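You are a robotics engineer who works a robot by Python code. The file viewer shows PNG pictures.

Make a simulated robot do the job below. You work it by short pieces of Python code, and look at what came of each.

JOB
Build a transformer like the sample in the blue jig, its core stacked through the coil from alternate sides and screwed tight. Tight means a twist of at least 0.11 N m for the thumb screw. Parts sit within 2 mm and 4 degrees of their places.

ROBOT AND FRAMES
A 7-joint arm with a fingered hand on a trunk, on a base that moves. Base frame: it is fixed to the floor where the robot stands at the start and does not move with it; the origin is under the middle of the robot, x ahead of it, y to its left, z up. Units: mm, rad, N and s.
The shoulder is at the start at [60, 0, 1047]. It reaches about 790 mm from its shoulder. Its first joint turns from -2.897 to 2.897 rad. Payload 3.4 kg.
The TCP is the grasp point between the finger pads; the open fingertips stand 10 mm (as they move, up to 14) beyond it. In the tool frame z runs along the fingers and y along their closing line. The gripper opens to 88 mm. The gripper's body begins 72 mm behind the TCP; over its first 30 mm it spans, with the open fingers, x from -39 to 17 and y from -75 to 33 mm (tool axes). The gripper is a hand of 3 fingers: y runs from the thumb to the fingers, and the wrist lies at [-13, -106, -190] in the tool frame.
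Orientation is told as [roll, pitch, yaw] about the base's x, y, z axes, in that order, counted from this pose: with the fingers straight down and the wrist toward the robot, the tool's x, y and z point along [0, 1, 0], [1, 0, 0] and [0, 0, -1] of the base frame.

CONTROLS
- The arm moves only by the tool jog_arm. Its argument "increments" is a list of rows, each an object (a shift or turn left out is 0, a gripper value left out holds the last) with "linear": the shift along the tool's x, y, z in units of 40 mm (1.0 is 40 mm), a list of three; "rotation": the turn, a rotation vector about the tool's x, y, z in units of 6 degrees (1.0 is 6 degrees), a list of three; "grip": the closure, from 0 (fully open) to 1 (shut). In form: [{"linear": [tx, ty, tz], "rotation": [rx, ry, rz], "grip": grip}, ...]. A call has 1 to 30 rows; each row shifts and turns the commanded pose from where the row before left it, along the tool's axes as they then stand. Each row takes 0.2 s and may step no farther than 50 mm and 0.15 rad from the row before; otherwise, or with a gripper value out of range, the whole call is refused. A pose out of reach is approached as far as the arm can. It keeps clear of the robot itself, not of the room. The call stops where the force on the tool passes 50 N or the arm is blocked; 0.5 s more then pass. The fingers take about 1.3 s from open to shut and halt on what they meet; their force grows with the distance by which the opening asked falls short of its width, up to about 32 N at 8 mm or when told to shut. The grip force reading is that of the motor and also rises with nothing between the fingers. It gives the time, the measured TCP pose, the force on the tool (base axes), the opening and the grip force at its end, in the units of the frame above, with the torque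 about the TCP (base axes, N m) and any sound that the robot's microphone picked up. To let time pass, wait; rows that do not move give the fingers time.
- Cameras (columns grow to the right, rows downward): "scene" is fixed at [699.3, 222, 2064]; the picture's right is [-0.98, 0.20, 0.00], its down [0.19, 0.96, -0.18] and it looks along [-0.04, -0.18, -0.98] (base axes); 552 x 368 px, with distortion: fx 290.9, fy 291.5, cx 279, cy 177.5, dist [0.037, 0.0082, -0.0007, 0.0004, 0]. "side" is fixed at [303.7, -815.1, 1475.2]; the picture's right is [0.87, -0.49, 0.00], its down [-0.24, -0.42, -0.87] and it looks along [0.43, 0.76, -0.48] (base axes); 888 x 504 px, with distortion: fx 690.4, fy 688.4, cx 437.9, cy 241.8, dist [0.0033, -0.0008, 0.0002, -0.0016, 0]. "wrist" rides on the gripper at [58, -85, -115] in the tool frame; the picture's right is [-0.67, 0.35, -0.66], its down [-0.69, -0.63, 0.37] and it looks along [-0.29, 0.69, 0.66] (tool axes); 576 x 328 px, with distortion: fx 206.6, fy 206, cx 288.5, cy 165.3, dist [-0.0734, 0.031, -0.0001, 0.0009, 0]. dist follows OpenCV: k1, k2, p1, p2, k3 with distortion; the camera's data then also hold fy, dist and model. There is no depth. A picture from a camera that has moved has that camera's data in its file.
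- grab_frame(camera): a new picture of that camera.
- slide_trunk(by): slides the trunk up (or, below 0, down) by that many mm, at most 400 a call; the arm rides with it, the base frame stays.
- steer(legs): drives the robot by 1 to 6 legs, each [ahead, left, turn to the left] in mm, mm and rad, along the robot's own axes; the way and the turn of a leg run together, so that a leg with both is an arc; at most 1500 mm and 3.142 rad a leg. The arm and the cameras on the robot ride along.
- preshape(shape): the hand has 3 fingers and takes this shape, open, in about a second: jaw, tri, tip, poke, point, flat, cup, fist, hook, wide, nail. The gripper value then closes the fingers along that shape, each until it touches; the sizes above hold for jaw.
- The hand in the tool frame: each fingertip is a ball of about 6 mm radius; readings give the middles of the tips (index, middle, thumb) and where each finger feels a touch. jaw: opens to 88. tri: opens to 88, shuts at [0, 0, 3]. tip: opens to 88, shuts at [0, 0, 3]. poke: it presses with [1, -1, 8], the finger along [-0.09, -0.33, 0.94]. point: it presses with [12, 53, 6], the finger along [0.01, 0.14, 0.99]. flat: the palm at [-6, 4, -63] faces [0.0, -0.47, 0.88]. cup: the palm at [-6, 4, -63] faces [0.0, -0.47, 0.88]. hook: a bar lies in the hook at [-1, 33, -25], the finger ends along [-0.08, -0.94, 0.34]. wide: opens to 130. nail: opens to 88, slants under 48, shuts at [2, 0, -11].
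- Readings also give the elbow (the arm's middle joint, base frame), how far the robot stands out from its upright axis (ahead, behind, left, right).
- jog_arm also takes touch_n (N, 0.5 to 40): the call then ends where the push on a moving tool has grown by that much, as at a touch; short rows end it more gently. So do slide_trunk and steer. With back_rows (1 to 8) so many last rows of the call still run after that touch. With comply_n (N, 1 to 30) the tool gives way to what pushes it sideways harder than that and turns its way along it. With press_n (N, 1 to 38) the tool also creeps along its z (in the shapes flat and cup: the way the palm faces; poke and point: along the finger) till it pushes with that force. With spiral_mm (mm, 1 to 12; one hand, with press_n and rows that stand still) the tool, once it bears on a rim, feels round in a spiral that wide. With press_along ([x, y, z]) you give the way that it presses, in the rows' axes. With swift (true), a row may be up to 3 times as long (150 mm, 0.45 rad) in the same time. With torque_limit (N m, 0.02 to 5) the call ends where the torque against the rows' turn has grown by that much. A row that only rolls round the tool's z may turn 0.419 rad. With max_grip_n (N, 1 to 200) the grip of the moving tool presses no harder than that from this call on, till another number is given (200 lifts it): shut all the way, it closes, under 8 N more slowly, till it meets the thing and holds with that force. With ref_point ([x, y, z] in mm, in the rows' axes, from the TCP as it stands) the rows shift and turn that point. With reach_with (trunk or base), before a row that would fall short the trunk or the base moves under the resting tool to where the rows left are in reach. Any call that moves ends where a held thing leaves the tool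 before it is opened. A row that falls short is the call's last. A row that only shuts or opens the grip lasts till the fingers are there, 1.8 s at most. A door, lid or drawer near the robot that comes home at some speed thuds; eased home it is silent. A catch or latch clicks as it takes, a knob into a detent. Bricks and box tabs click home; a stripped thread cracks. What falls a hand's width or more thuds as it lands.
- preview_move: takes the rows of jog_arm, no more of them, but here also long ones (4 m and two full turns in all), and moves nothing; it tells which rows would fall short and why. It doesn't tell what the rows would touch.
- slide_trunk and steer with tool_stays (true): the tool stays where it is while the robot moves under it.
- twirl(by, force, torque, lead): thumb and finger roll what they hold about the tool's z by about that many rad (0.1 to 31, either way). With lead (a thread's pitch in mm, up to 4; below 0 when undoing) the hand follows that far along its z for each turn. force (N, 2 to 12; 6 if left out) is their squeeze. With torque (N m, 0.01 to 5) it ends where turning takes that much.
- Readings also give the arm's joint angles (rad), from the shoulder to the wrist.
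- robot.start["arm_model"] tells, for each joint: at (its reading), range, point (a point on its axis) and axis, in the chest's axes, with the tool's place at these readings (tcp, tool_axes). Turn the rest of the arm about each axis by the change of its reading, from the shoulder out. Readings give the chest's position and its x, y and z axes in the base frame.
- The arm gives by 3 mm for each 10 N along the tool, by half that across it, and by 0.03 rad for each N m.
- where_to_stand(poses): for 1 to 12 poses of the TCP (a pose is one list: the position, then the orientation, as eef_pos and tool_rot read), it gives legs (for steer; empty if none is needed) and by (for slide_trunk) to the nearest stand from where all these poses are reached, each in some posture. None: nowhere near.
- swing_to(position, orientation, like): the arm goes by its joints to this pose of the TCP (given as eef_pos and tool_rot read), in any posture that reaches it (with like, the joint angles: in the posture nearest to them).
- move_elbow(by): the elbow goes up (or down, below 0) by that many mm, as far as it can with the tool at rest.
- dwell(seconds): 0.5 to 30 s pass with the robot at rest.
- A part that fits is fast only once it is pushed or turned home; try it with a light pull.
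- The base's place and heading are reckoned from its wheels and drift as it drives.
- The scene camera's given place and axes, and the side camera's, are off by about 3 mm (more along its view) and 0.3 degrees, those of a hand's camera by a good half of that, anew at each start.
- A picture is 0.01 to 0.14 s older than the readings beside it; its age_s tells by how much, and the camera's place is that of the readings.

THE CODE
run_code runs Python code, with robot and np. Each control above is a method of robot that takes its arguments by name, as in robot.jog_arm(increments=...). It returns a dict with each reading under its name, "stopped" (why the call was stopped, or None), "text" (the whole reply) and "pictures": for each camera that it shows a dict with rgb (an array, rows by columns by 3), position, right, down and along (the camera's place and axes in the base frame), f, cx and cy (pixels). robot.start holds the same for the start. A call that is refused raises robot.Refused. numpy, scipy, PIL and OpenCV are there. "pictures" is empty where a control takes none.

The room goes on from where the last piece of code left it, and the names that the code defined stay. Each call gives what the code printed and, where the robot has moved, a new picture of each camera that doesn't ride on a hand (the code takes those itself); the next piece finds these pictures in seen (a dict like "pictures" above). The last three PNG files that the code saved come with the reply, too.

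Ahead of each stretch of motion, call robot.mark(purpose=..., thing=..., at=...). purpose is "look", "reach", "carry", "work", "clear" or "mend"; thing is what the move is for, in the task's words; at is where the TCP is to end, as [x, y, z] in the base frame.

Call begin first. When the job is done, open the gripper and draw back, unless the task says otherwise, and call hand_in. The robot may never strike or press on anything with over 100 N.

Request:
begin()

```text
The code runs in /workdir/runs/start0.
time_s: 0.0
eef_pos: [334.0, -215.4, 1159.2]
tool_rot: [-0.001, 0.001, -0.001]
ft_force: [0.8, -0.1, -0.6]
wrist_torque: [-0.03, 0.0, -0.01]
gripper_width: 87.5
finger_force: 0.0
shape: jaw
fingertips: [[5.2, 49.0, 2.5], [-9.6, 50.0, 3.6], [0.4, -50.2, 0.9]]
joint angles: [0.223, -0.286, -0.567, 1.787, 0.328, 1.15, -0.873]
elbow: [12.4, -10.8, 1304.6]
trunk travel left (down, up): [-520.0, 70.0]
robot x, y, heading: [0.2, 2.6, -0.002]
stands out: [398.0, 245.0, 246.0, 278.0]
chest position: [-0.4, 0.2, 1048.0]
chest axes: [[1.0, 0.0, 0.0004], [0.0, 1.0, -0.0001], [-0.0004, 0.0001, 1.0]]
at 0 s; pictures: scene, side
```

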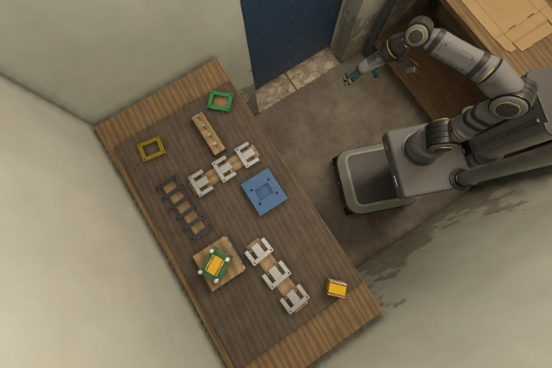

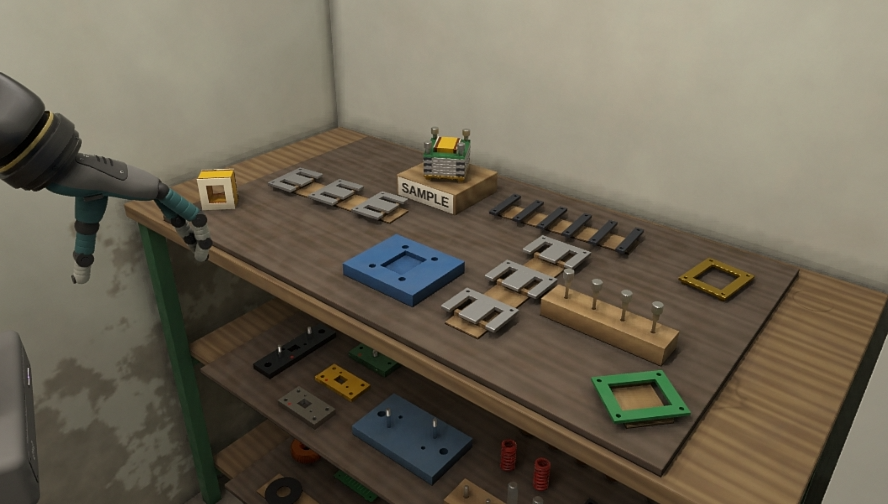

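```python
import cv2, json
from PIL import Image
print(robot.start.keys())
print(robot.start['text'])
print(robot.start['arm_model'])
for k,v in robot.start['pictures'].items():
    print(k,{a:b for a,b in v.items() if a!='rgb'})
def save(name,rgb,box=None,s=1):
    im=Image.fromarray(rgb)
    if box: im=im.crop(box)
    if s!=1: im=im.resize((int(im.width*s),int(im.height*s)),Image.BICUBIC)
    im.save(name)
P0=robot.start['pictures']
save('a.png',P0['scene']['rgb'],(110,70,370,330),4)
save('b.png',P0['side']['rgb'],(380,110,520,220),8)
r=robot.grab_frame(camera='wrist')
print(r.keys())
save('c.png',r['pictures']['wrist']['rgb'],None,2)
print({a:b for a,b in r['pictures']['wrist'].items() if a!='rgb'})
```

```text
dict_keys(['stopped', 'text', 'time_s', 'eef_pos', 'tool_rot', 'ft_force', 'wrist_torque', 'gripper_width', 'finger_force', 'shape', 'fingertips', 'joint angles', 'elbow', 'trunk travel left (down, up)', 'robot x, y, heading', 'stands out', 'chest position', 'chest axes', 'pictures', 'arm_model'])
time_s: 0.0
eef_pos: [334.0, -215.4, 1159.2]
tool_rot: [-0.001, 0.001, -0.001]
ft_force: [0.8, -0.1, -0.6]
wrist_torque: [-0.03, 0.0, -0.01]
gripper_width: 87.5
finger_force: 0.0
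shape: jaw
fingertips: [[5.2, 49.0, 2.5], [-9.6, 50.0, 3.6], [0.4, -50.2, 0.9]]
joint angles: [0.223, -0.286, -0.567, 1.787, 0.328, 1.15, -0.873]
elbow: [12.4, -10.8, 1304.6]
trunk travel left (down, up): [-520.0, 70.0]
robot x, y, heading: [0.2, 2.6, -0.002]
stands out: [398.0, 245.0, 246.0, 278.0]
chest position: [-0.4, 0.2, 1048.0]
chest axes: [[1.0, 0.0, 0.0004], [0.0, 1.0, -0.0001], [-0.0004, 0.0001, 1.0]]
{'at': [0.22305, -0.28606, -0.56653, 1.78704, 0.32742, 1.15, -0.87301], 'range': [[-2.86234, 2.86234], [-1.46608, 2.05949], [-2.56563, 2.56563], [0.03491, 2.56563], [-2.86234, 2.86234], [-2.00713, 2.00713], [-3.00197, 3.00197]], 'point': [[60.3, -0.1, -154.5], [60.4, -0.1, -0.9], [38.9, 4.7, 74.0], [11.8, -8.0, 257.0], [78.5, -80.6, 293.5], [229.4, -228.3, 299.1], [271.5, -228.3, 243.1]], 'axis': [[-0.0004, 0.0001, -1.0], [0.2212, 0.9752, 0.0], [-0.2748, 0.0623, 0.9595], [0.6888, 0.709, 0.1513], [0.7142, -0.6995, 0.0264], [0.6122, 0.6424, 0.461], [0.6015, 0.0001, -0.7989]], 'slides': [False, False, False, False, False, False, False], 'tcp': [335.2, -215.6, 109.2], 'tool_axes': [[0.0, 1.0, 0.0002], [1.0, 0.0, -0.0004], [-0.0004, 0.0002, -1.0]]}
scene {'position': array([ 699.3,  222. , 2064. ]), 'right': array([-0.9805,  0.1964,  0.    ]), 'down': array([ 0.193 ,  0.9636, -0.1849]), 'along': array([-0.0363, -0.1813, -0.9828]), 'f': 290.9, 'cx': 279.0, 'cy': 177.5, 'fy': 291.5, 'dist': array([ 0.037 ,  0.0082, -0.0007,  0.0004,  0.    ]), 'model': 'radial', 'age_s': 0.058}
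wrist {'position': array([ 248.8, -156.4, 1274.5]), 'right': array([ 0.3476, -0.6703,  0.6555]), 'down': array([-0.629 , -0.6852, -0.3672]), 'along': array([ 0.6954, -0.2847, -0.6599]), 'f': 206.6, 'cx': 288.5, 'cy': 165.3, 'fy': 206.0, 'dist': array([-0.0734,  0.031 , -0.0001,  0.0009,  0.    ]), 'model': 'radial', 'age_s': 0.024}
side {'position': array([ 303.7, -815.1, 1475.2]), 'right': array([ 0.8722, -0.4891,  0.    ]), 'down': array([-0.2371, -0.4228, -0.8746]), 'along': array([ 0.4278,  0.7629, -0.4848]), 'f': 690.4, 'cx': 437.9, 'cy': 241.8, 'fy': 688.4, 'dist': array([ 0.0033, -0.0008,  0.0002, -0.0016,  0.    ]), 'model': 'radial', 'age_s': 0.111}
dict_keys(['stopped', 'text', 'taken', 'pictures'])
{'position': array([ 248.8, -156.4, 1274.5]), 'right': array([ 0.3476, -0.6703,  0.6555]), 'down': array([-0.629 , -0.6852, -0.3672]), 'along': array([ 0.6954, -0.2847, -0.6599]), 'f': 206.6, 'cx': 288.5, 'cy': 165.3, 'fy': 206.0, 'dist': array([-0.0734,  0.031 , -0.0001,  0.0009,  0.    ]), 'model': 'radial', 'age_s': 0.024}
at 0 s; pictures: a.png, b.png, c.png
```

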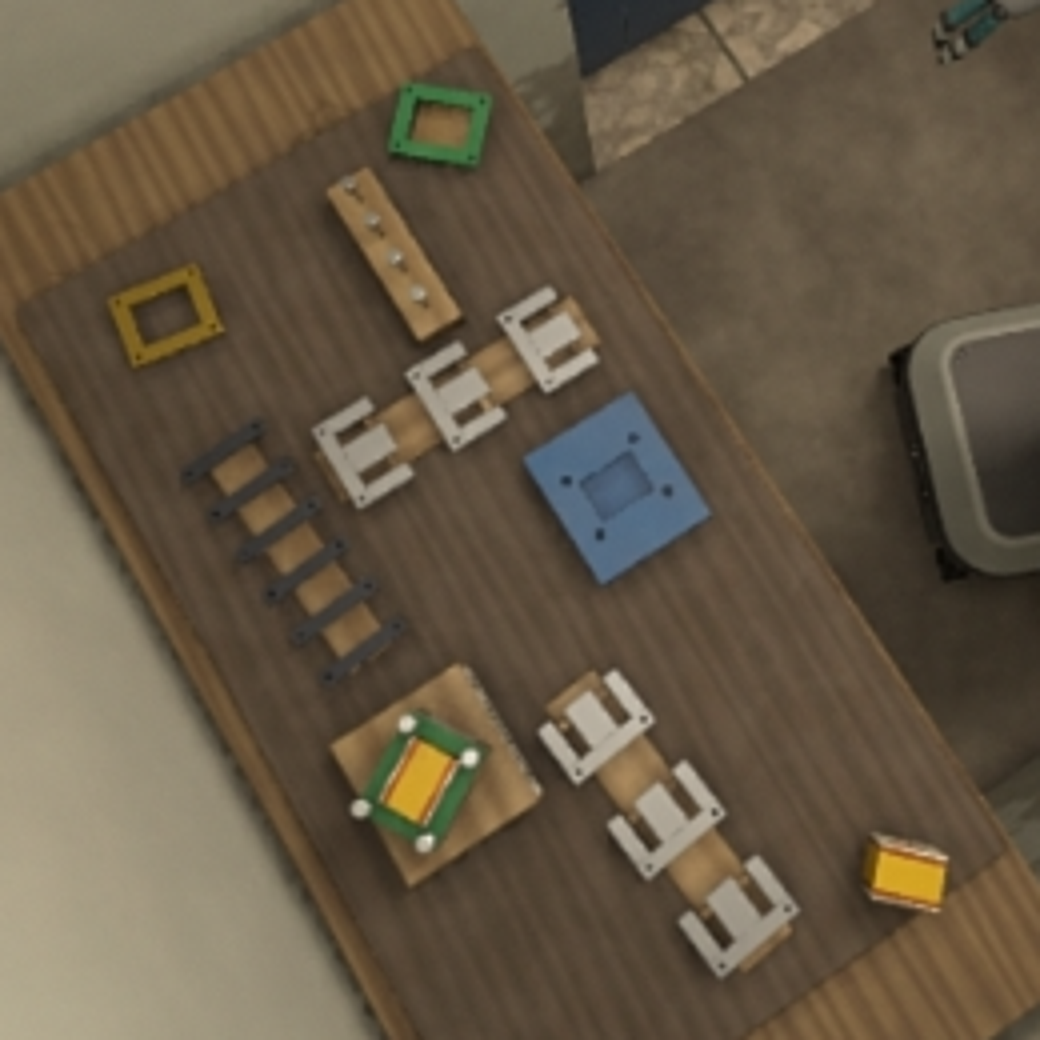

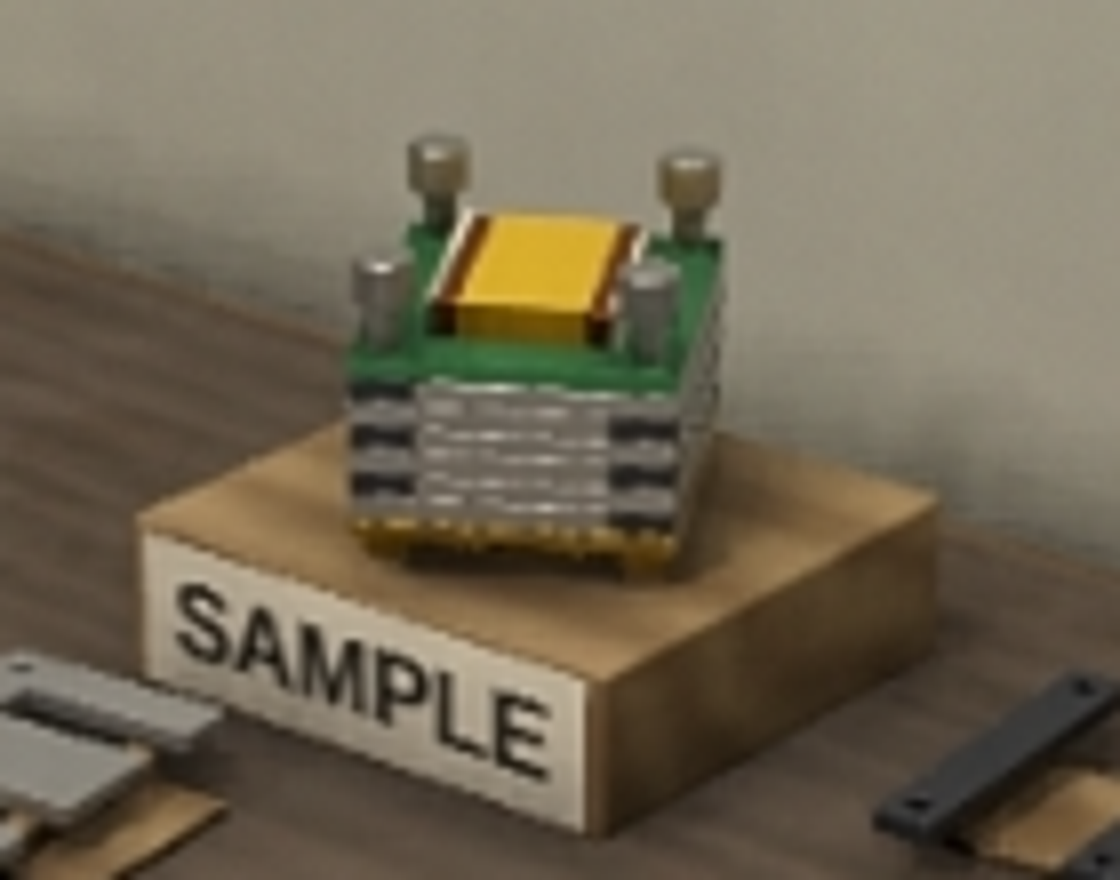

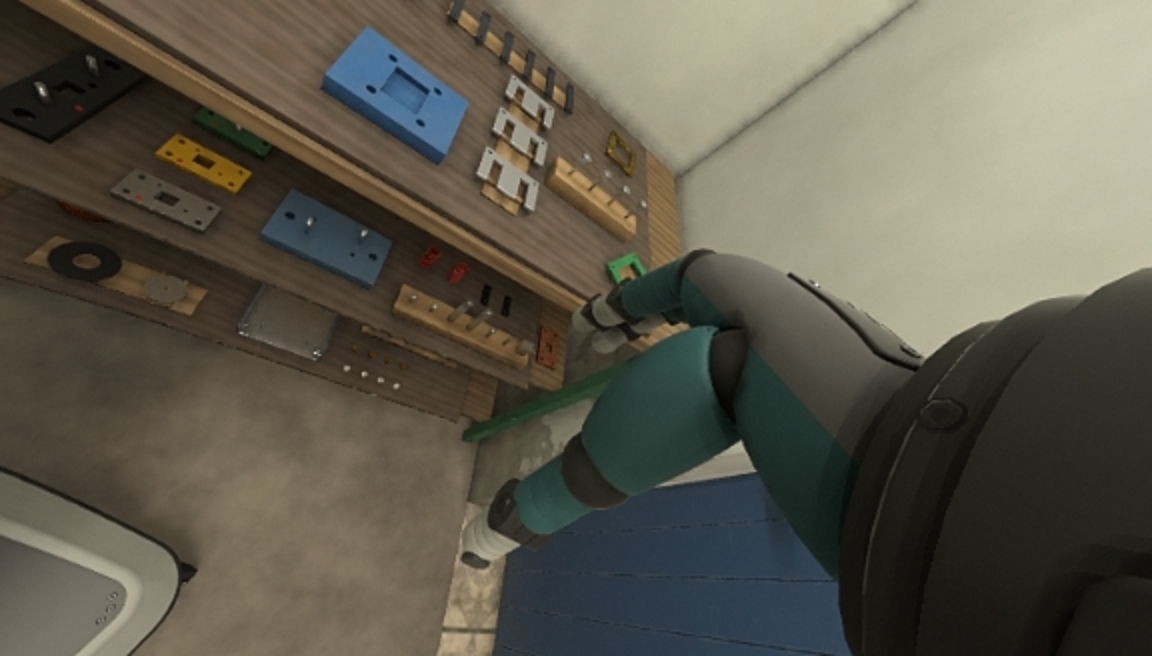

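```python
def grab(cam,n=1):
    acc=None
    for i in range(n):
        p=robot.grab_frame(camera=cam)['pictures'][cam]
        acc=p['rgb'].astype(np.float64) if acc is None else acc+p['rgb']
    p=dict(p); p['f32']=(acc/n).astype(np.float32); p['rgb']=np.clip(acc/n+0.5,0,255).astype(np.uint8)
    return p
def KD(p):
    return np.array([[p['f'],0,p['cx']],[0,p['fy'],p['cy']],[0,0,1.]]),np.array(p['dist'],float)
def Rc(p):
    R=np.array([p['right'],p['down'],p['along']],float)
    U,S,Vt=np.linalg.svd(R); return U@Vt
def proj(p,X):
    X=np.atleast_2d(np.array(X,float)); c=(X-p['position'])@Rc(p).T
    x=c[:,0]/c[:,2]; y=c[:,1]/c[:,2]; r2=x*x+y*y
    k1,k2,p1,p2,k3=p['dist']
    d=1+k1*r2+k2*r2*r2+k3*r2**3
    xd=x*d+2*p1*x*y+p2*(r2+2*x*x); yd=y*d+p1*(r2+2*y*y)+2*p2*x*y
    return np.stack([p['f']*xd+p['cx'],p['fy']*yd+p['cy']],1)
def ray(p,uv):
    K,D=KD(p)
    n=cv2.undistortPointsIter(np.array(uv,float).reshape(-1,1,2),K,D,None,None,(3,50,1e-9)).reshape(-1,2)
    d=np.c_[n,np.ones(len(n))]@Rc(p)
    return d/np.linalg.norm(d,axis=1,keepdims=True)
def onz(p,uv,z):
    d=ray(p,uv); t=(z-p['position'][2])/d[:,2]
    return p['position']+d*t[:,None]
def tri(obs):
    A=np.zeros((3,3));b=np.zeros(3)
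    for p,uv in obs:
        d=ray(p,uv)[0]; M=np.eye(3)-np.outer(d,d); A+=M; b+=M@p['position']
    X=np.linalg.solve(A,b)
    return X,[np.round(proj(p,X)[0]-uv,2) for p,uv in obs]
def zoom(name,p,box,s,grid=10,gain=1.0):
    x0,y0,x1,y1=box
    im=np.clip(p['f32'] if 'f32' in p else p['rgb'].astype(np.float32),0,255)*gain
    W=int((x1-x0)*s);H=int((y1-y0)*s)
    M=np.array([[1/s,0,x0],[0,1/s,y0]])
    o=cv2.warpAffine(im,M,(W,H),flags=cv2.INTER_CUBIC|cv2.WARP_INVERSE_MAP)
    o=np.clip(o,0,255).astype(np.uint8).copy()
    if grid:
        for x in range(int(np.ceil(x0/grid))*grid,int(x1),grid):
            cv2.line(o,(int((x-x0)*s),0),(int((x-x0)*s),8),(255,255,0),1); cv2.putText(o,str(x),(int((x-x0)*s)+2,20),0,0.4,(255,255,0),1)
        for y in range(int(np.ceil(y0/grid))*grid,int(y1),grid):
            cv2.line(o,(0,int((y-y0)*s)),(8,int((y-y0)*s)),(255,255,0),1); cv2.putText(o,str(y),(10,int((y-y0)*s)+4),0,0.4,(255,255,0),1)
    if name: Image.fromarray(o).save(name)
    return o
np.set_printoptions(precision=2,suppress=True,linewidth=150)
SC=grab('scene',12); SD=grab('side',12); W0=grab('wrist',8)
zoom('a.png',SD,(330,220,600,350),5,gain=1.3)
zoom('b.png',SD,(520,190,770,440),5,gain=1.3)
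zoom('c.png',SD,(180,110,500,240),5,gain=1.3)
import time
```

```text
at 0 s; pictures: a.png, b.png, c.png
```

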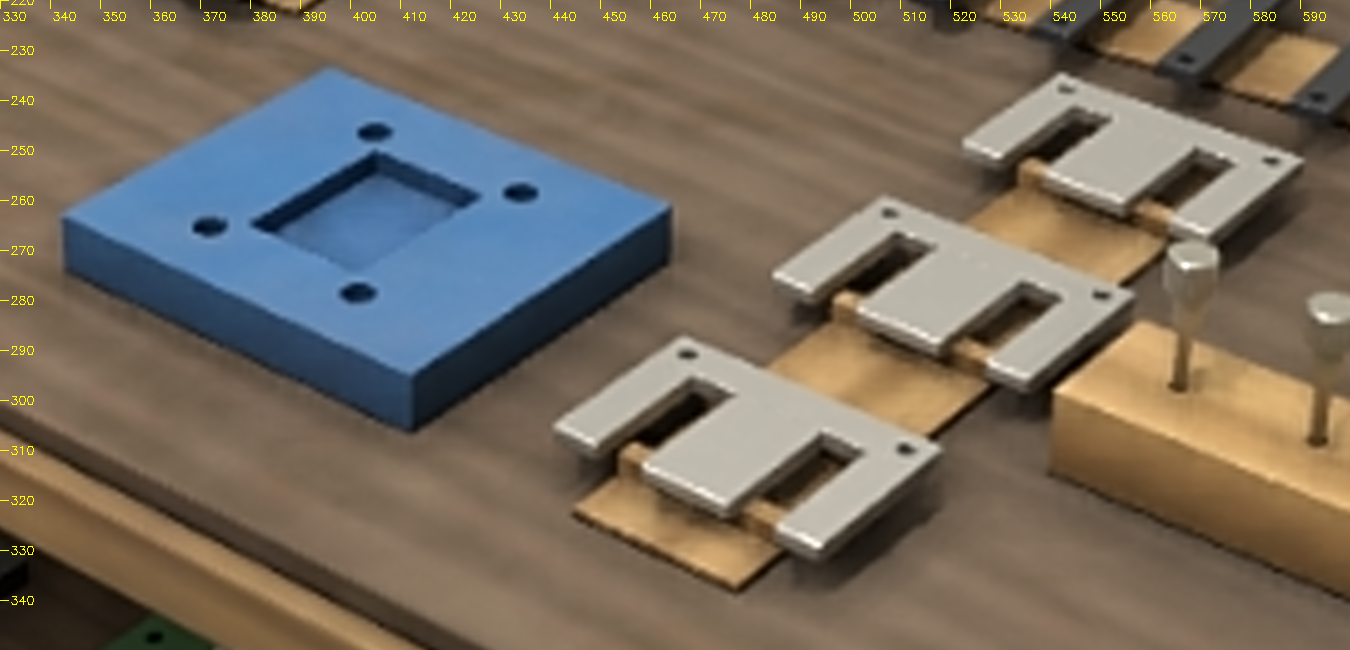

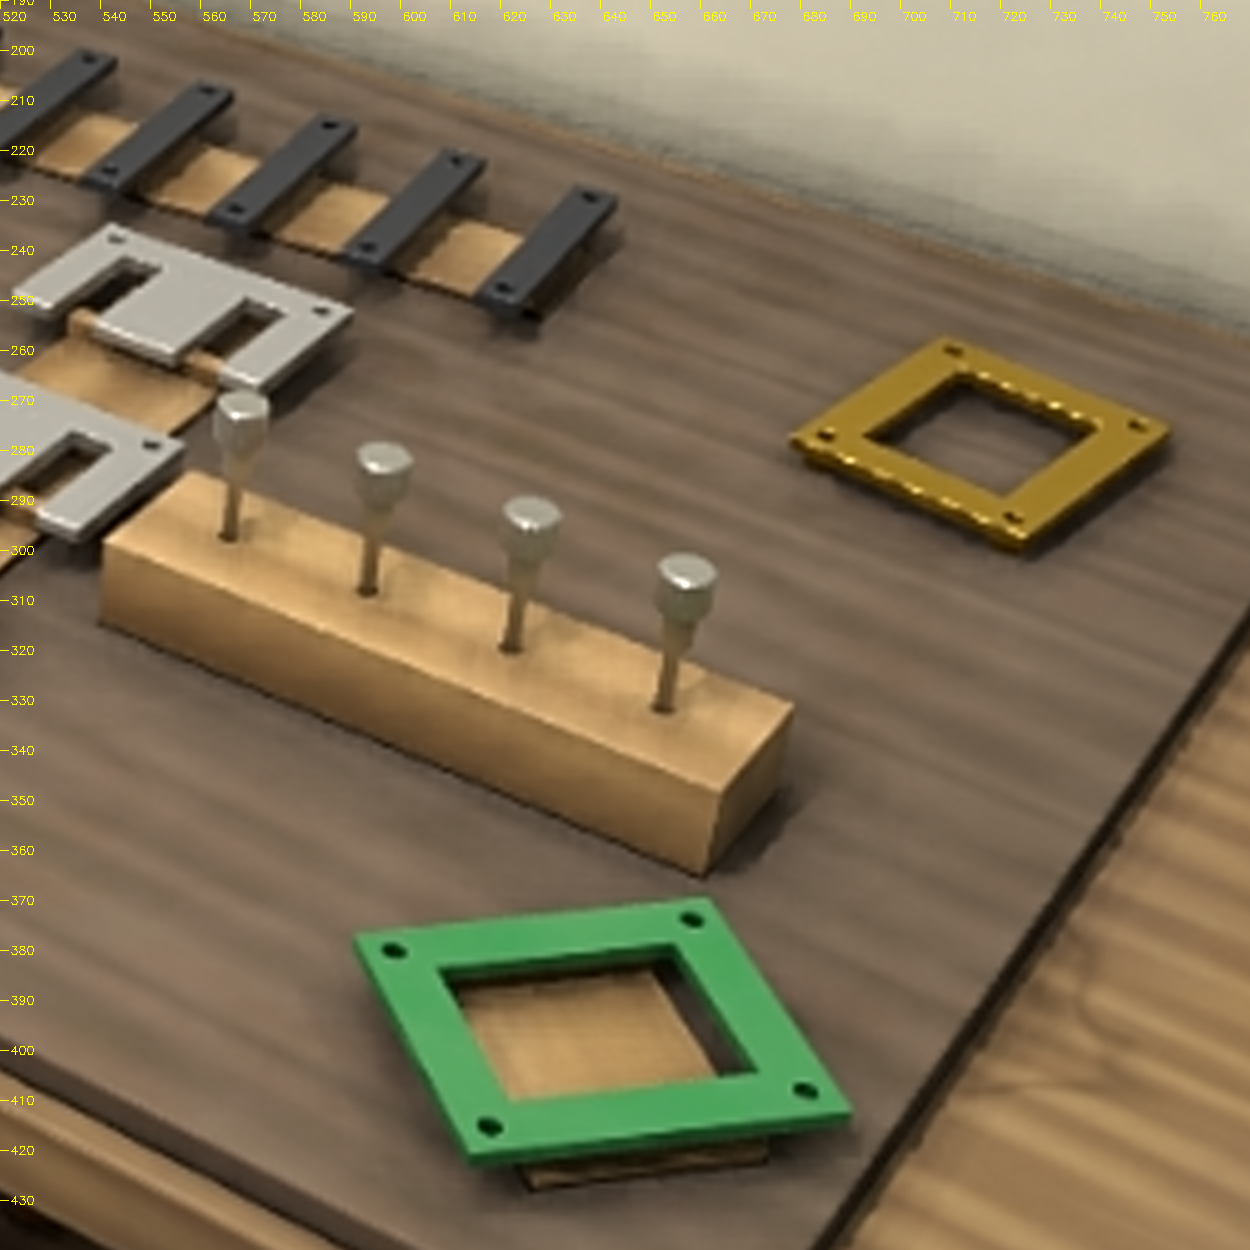

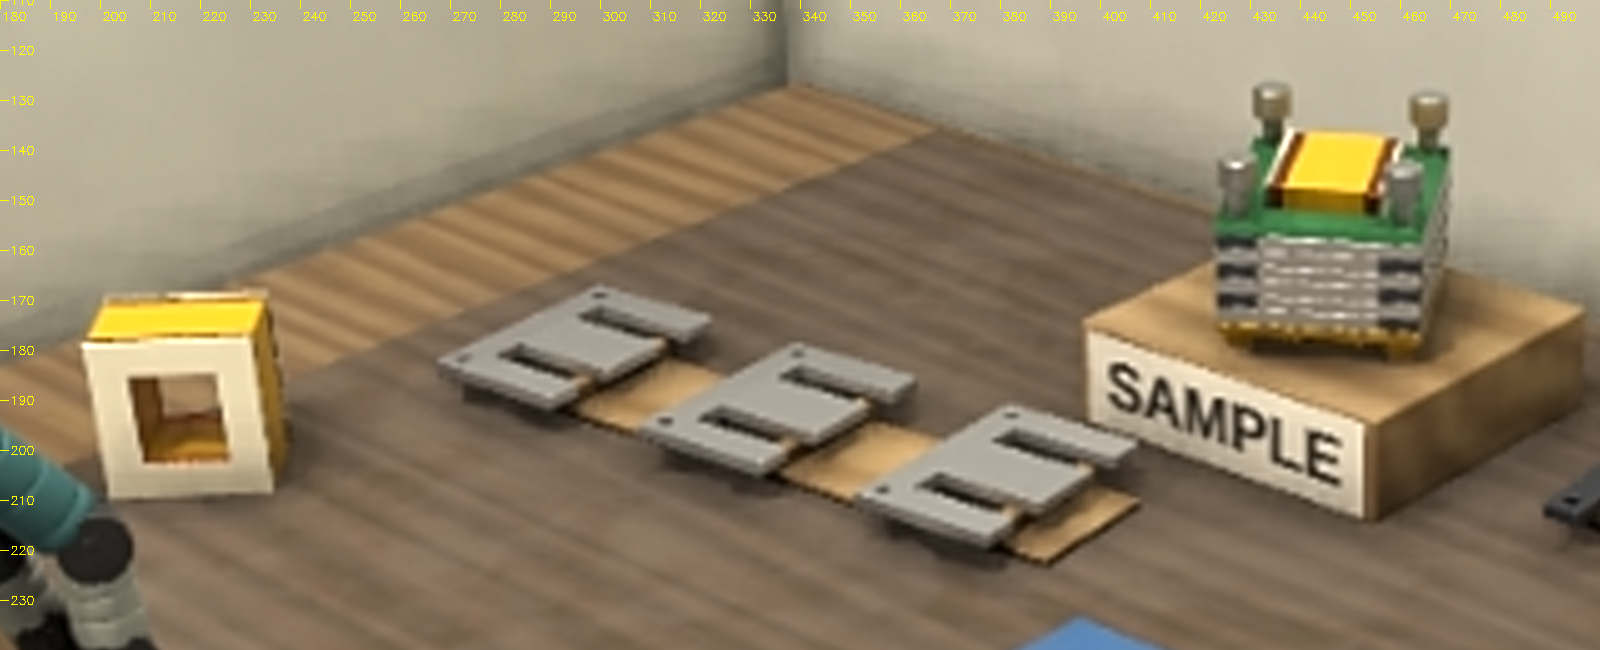

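```python
zoom('a.png',SC,(180,130,300,225),11,gain=1.3)
zoom('b.png',SC,(125,80,245,175),11,gain=1.3)
zoom('c.png',SC,(185,225,360,325),8,gain=1.3)
```

```text
at 0 s; pictures: a.png, b.png, c.png
```

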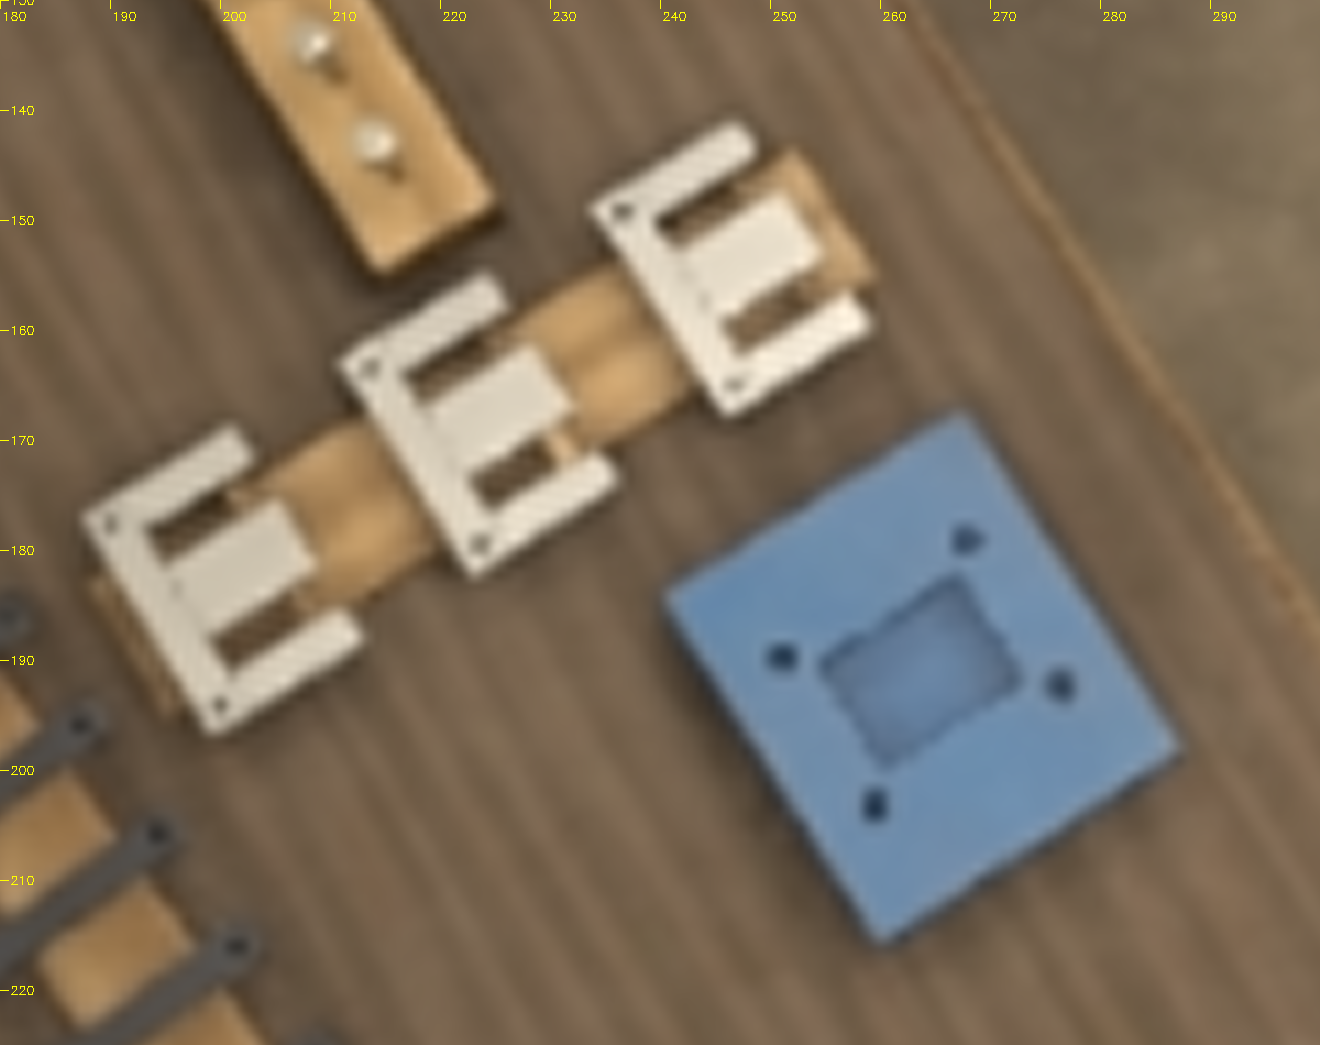

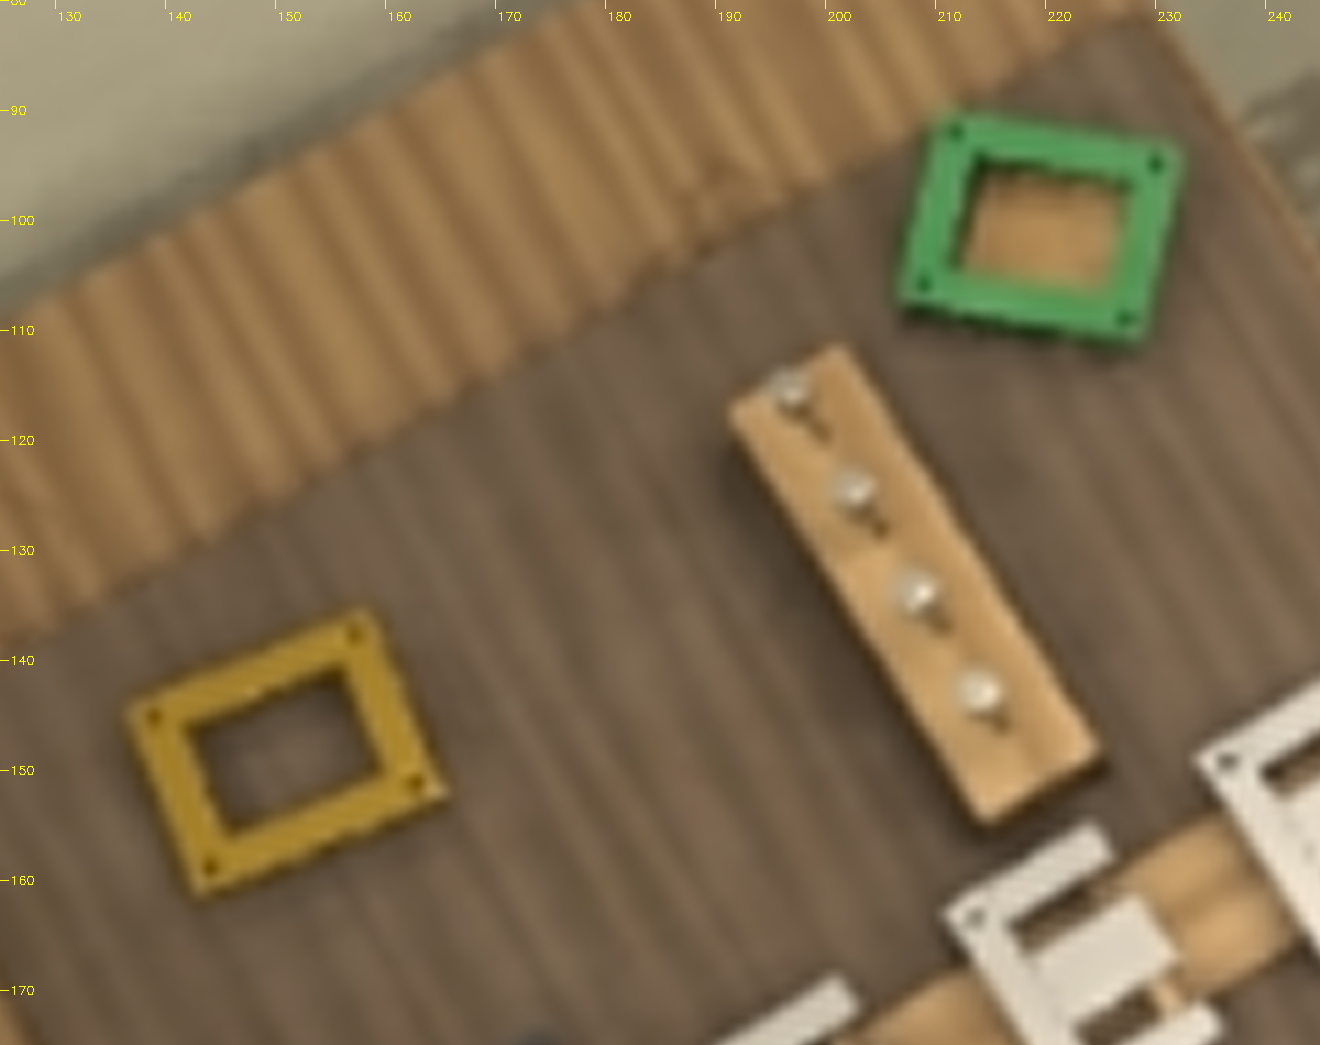

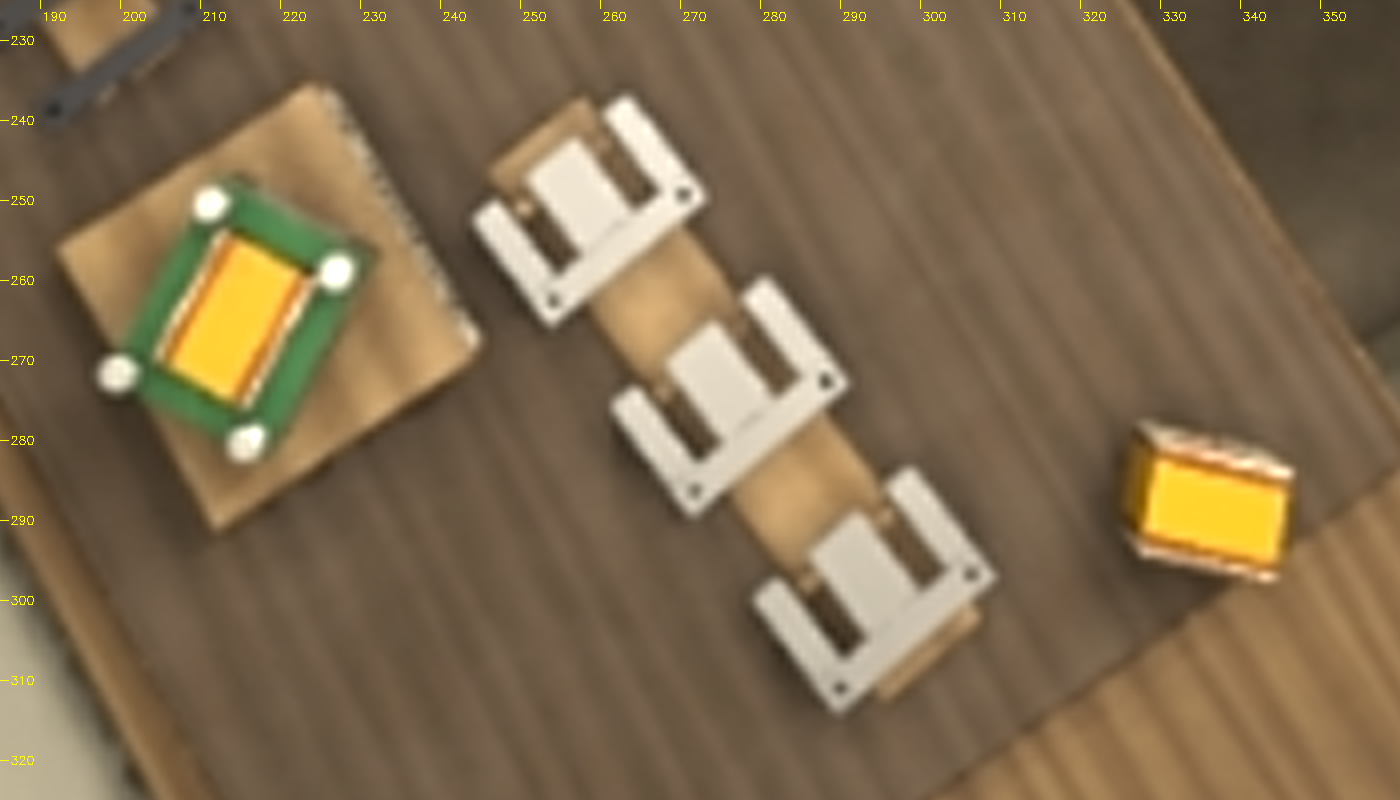

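```python
from scipy.optimize import least_squares
def blob(p,uv,r=3,sx=1.2,sy=1.0,ch=None):
    g=p['f32'].mean(2) if ch is None else p['f32'][...,ch]
    u,v=uv
    for it in range(2):
        x0,y0=int(round(u)),int(round(v))
        ys,xs=np.mgrid[y0-r:y0+r+1,x0-r:x0+r+1]
        m=((xs-u)/(r+.3))**2+((ys-v)/(r*sy/sx+.3))**2<=1
        G=g[ys,xs][m]; xs=xs[m]; ys=ys[m]
        def f(q): return q[0]-q[1]*np.exp(-((xs-q[2])**2/q[4]**2+(ys-q[3])**2/q[5]**2)/2)-G
        q=least_squares(f,[G.max(),G.max()-G.min(),u,v,sx,sy]).x
        if np.hypot(q[2]-uv[0],q[3]-uv[1])<1.2: u,v=q[2:4]
    return np.array([u,v])
pts={
'J0':((401.4,278.4),(267.9,179.1)),'J1':((434,258.4),(251.1,189.7)),'J2':((405,246.3),(259.5,203.2)),'J3':((372,265.3),(276.4,192.3)),
'A0a':((511,309.7),(236.6,149.2)),'A0b':((467.4,290.8),(246.8,165.0)),
'A1a':((550.3,278.9),(213.7,163.4)),'A1b':((507.8,262.4),(223.6,179.4)),
'A2a':((584.2,252.1),(190.0,177.6)),'A2b':((543.2,237.6),(200.0,194.1)),
'B0a':((356.2,207.8),(270.4,249.3)),'B0b':((382.2,192.8),(254.1,262.6)),
'B1a':((313.2,194.2),(288.2,272.7)),'B1b':((339.5,180.4),(271.7,286.4)),
'B2a':((272.3,181.6),(306.4,296.7)),'B2b':((300,168.8),(290.0,311.0)),
'G0':((618,415.3),(230,94.8)),'G1':((681.2,408),(211.8,92)),'G2':((658.3,373.8),(208.9,105.8)),'G3':((598.8,380),(227.2,109)),
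'Y0':((722.6,293.4),(157.2,137.6)),'Y1':((747.5,275),(139,145.1)),'Y2':((710.6,260),(144.1,158.7)),'Y3':((685,277),(162.8,151.1)),
}
X={};OB={}
for k,(a,b) in pts.items():
    big=k[0]=='J'
    a2=blob(SD,a,5 if big else 3,2.2 if big else 1.2,1.4 if big else 0.8); b2=blob(SC,b,3 if big else 2,1,1)
    OB[k]=(a2,b2)
    X[k],e=tri([(SD,a2),(SC,b2)]); print(k,X[k],e,a2-a,b2-b)
for k,(a,b) in {'Jc0':((412.6,294.7),(267.6,167)),'Jc1':((464.4,261),(240.2,184.2)),'Jc2':((396,233),(260,216)),'Jc3':((342.3,263.3),(287.6,197.8)),
 'S0':((568.6,270.8),(214.1,142.9)),'S1':((596.8,281.4),(208.5,133.9)),'S2':((626.2,292.4),(202.7,124.7)),'S3':((657.4,304.2),(196.9,115.6))}.items():
    X[k],e=tri([(SD,a),(SC,b)]); print(k,X[k],e)
def da(a,b):
    d=X[b]-X[a]; return round(np.linalg.norm(d),2),round(np.degrees(np.arctan2(d[1],d[0])),2)
for a,b in [('J0','J1'),('J3','J2'),('J0','J3'),('J1','J2'),('Jc0','Jc1'),('Jc3','Jc2'),('Jc0','Jc3'),('Jc1','Jc2'),('G0','G1'),('G3','G2'),('G0','G3'),('G1','G2'),('Y0','Y1'),('Y3','Y2'),('Y0','Y3'),('Y1','Y2')]+[(k+'a',k+'b') for k in ['A0','A1','A2','B0','B1','B2']]:
    print(a,b,da(a,b))
zoom('a.png',SC,(145,165,225,250),12,gain=1.6)
zoom('b.png',SD,(480,185,660,265),8,gain=1.8)
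zoom('c.png',SD,(410,120,490,195),14,gain=1.3)
```

```text
J0 [700.92   6.38 905.04] [array([ 0.88, -0.11]), array([0.33, 0.07])] [0.   0.18] [-0.08  0.02]
J1 [775.05  35.74 904.94] [array([ 0.82, -0.12]), array([0.33, 0.08])] [0.   0.16] [0.01 0.04]
J2 [751.89  95.64 904.64] [array([ 0.78, -0.1 ]), array([0.32, 0.07])] [-0.25  0.14] [0.03 0.05]
J3 [677.48  65.91 904.91] [array([ 0.75, -0.07]), array([0.3 , 0.06])] [-0.21 -0.04] [-0.    0.04]
A0a [ 804.42 -142.54  900.93] [array([ 0.86, -0.17]), array([0.3, 0.1])] [-0.01  0.14] [-0.1   0.12]
A0b [775.04 -68.9  901.46] [array([ 0.81, -0.14]), array([0.29, 0.09])] [0.05 0.05] [-0.16  0.  ]
A1a [ 906.69 -101.89  900.36] [array([ 0.74, -0.18]), array([0.28, 0.1 ])] [-0.08  0.16] [-0.09  0.07]
A1b [877.17 -27.99 900.75] [array([ 0.81, -0.17]), array([0.32, 0.1 ])] [0.01 0.17] [0.02 0.09]
A2a [1008.82  -62.04  900.45] [array([ 1.07, -0.29]), array([0.44, 0.17])] [-0.    0.18] [0. 0.]
A2b [979.45  12.6  900.2 ] [array([ 0.91, -0.23]), array([0.39, 0.14])] [-0.03  0.25] [-0.    0.08]
B0a [743.13 279.   900.72] [array([ 0.8 , -0.06]), array([0.38, 0.07])] [0.27 0.  ] [0.04 0.01]
B0b [813.33 314.9  900.99] [array([ 0.65, -0.07]), array([0.33, 0.07])] [0.04 0.2 ] [ 0.25 -0.09]
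B1a [693.03 376.78 899.99] [array([ 0.68, -0.02]), array([0.34, 0.05])] [-0.14  0.25] [ 0.03 -0.08]
B1b [763.95 413.21 900.41] [array([ 0.94, -0.05]), array([0.49, 0.09])] [-0.04  0.14] [-0.    0.01]
B2a [642.9  474.09 900.71] [array([0.97, 0.02]), array([0.51, 0.07])] [ 0.19 -0.07] [ 0.01 -0.04]
B2b [713.7  510.95 900.  ] [array([ 0.85, -0.01]), array([0.47, 0.08])] [-0.16  0.26] [0.   0.01]
G0 [ 789.32 -384.95  901.06] [array([ 0.57, -0.12]), array([0.15, 0.07])] [-0.12  0.02] [0.36 0.03]
G1 [ 865.18 -412.6   900.74] [array([ 1.39, -0.34]), array([0.36, 0.2 ])] [-0.14  0.09] [-0.24 -0.02]
G2 [ 886.   -353.54  901.56] [array([ 0.82, -0.21]), array([0.23, 0.12])] [0.05 0.08] [ 0.1  -0.15]
G3 [ 812.91 -324.49  900.2 ] [array([ 0.95, -0.22]), array([0.27, 0.12])] [-0.14  0.1 ] [0. 0.]
Y0 [1118.27 -257.13  894.86] [array([ 1.57, -0.51]), array([0.55, 0.3 ])] [-0.44  0.11] [ 0.08 -0.04]
Y1 [1196.17 -238.94  894.28] [array([ 1.25, -0.43]), array([0.47, 0.25])] [-0.45  0.23] [-0.    0.15]
Y2 [1181.41 -177.61  894.76] [array([ 0.94, -0.32]), array([0.37, 0.19])] [0.02 0.2 ] [0.31 0.07]
Y3 [1104.73 -194.99  894.03] [array([ 1.08, -0.35]), array([0.41, 0.2 ])] [0.21 0.38] [-0.09  0.19]
Jc0 [693.38 -43.33 905.88] [array([ 0.13, -0.02]), array([0.05, 0.01])]
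Jc1 [814.26   4.93 904.87] [array([ 0.75, -0.13]), array([0.3 , 0.08])]
Jc2 [759.63 145.38 904.99] [array([ 0.54, -0.06]), array([0.24, 0.05])]
Jc3 [638.37  95.95 904.3 ] [array([ 0.36, -0.02]), array([0.14, 0.02])]
S0 [ 882.22 -168.16  957.91] [array([ 0.19, -0.05]), array([0.07, 0.03])]
S1 [ 898.57 -209.52  957.46] [array([-0.14,  0.04]), array([-0.05, -0.02])]
S2 [ 914.87 -251.44  957.84] [array([ 0.09, -0.03]), array([0.03, 0.01])]
S3 [ 931.46 -293.47  957.89] [array([ 0.33, -0.09]), array([0.1 , 0.05])]
J0 J1 (np.float64(79.73), np.float64(21.6))
J3 J2 (np.float64(80.13), np.float64(21.78))
J0 J3 (np.float64(63.97), np.float64(111.49))
J1 J2 (np.float64(64.22), np.float64(111.13))
Jc0 Jc1 (np.float64(130.16), np.float64(21.76))
Jc3 Jc2 (np.float64(130.95), np.float64(22.18))
Jc0 Jc3 (np.float64(149.76), np.float64(111.55))
Jc1 Jc2 (np.float64(150.71), np.float64(111.25))
G0 G1 (np.float64(80.74), np.float64(-20.03))
G3 G2 (np.float64(78.66), np.float64(-21.68))
G0 G3 (np.float64(64.9), np.float64(68.68))
G1 G2 (np.float64(62.62), np.float64(70.58))
Y0 Y1 (np.float64(80.0), np.float64(13.15))
Y3 Y2 (np.float64(78.63), np.float64(12.77))
Y0 Y3 (np.float64(63.61), np.float64(102.29))
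Y1 Y2 (np.float64(63.08), np.float64(103.53))
A0a A0b (np.float64(79.28), np.float64(111.76))
A1a A1b (np.float64(79.58), np.float64(111.77))
A2a A2b (np.float64(80.21), np.float64(111.49))
B0a B0b (np.float64(78.84), np.float64(27.08))
B1a B1b (np.float64(79.73), np.float64(27.19))
B2a B2b (np.float64(79.82), np.float64(27.5))
at 0 s; pictures: a.png, b.png, c.png
```

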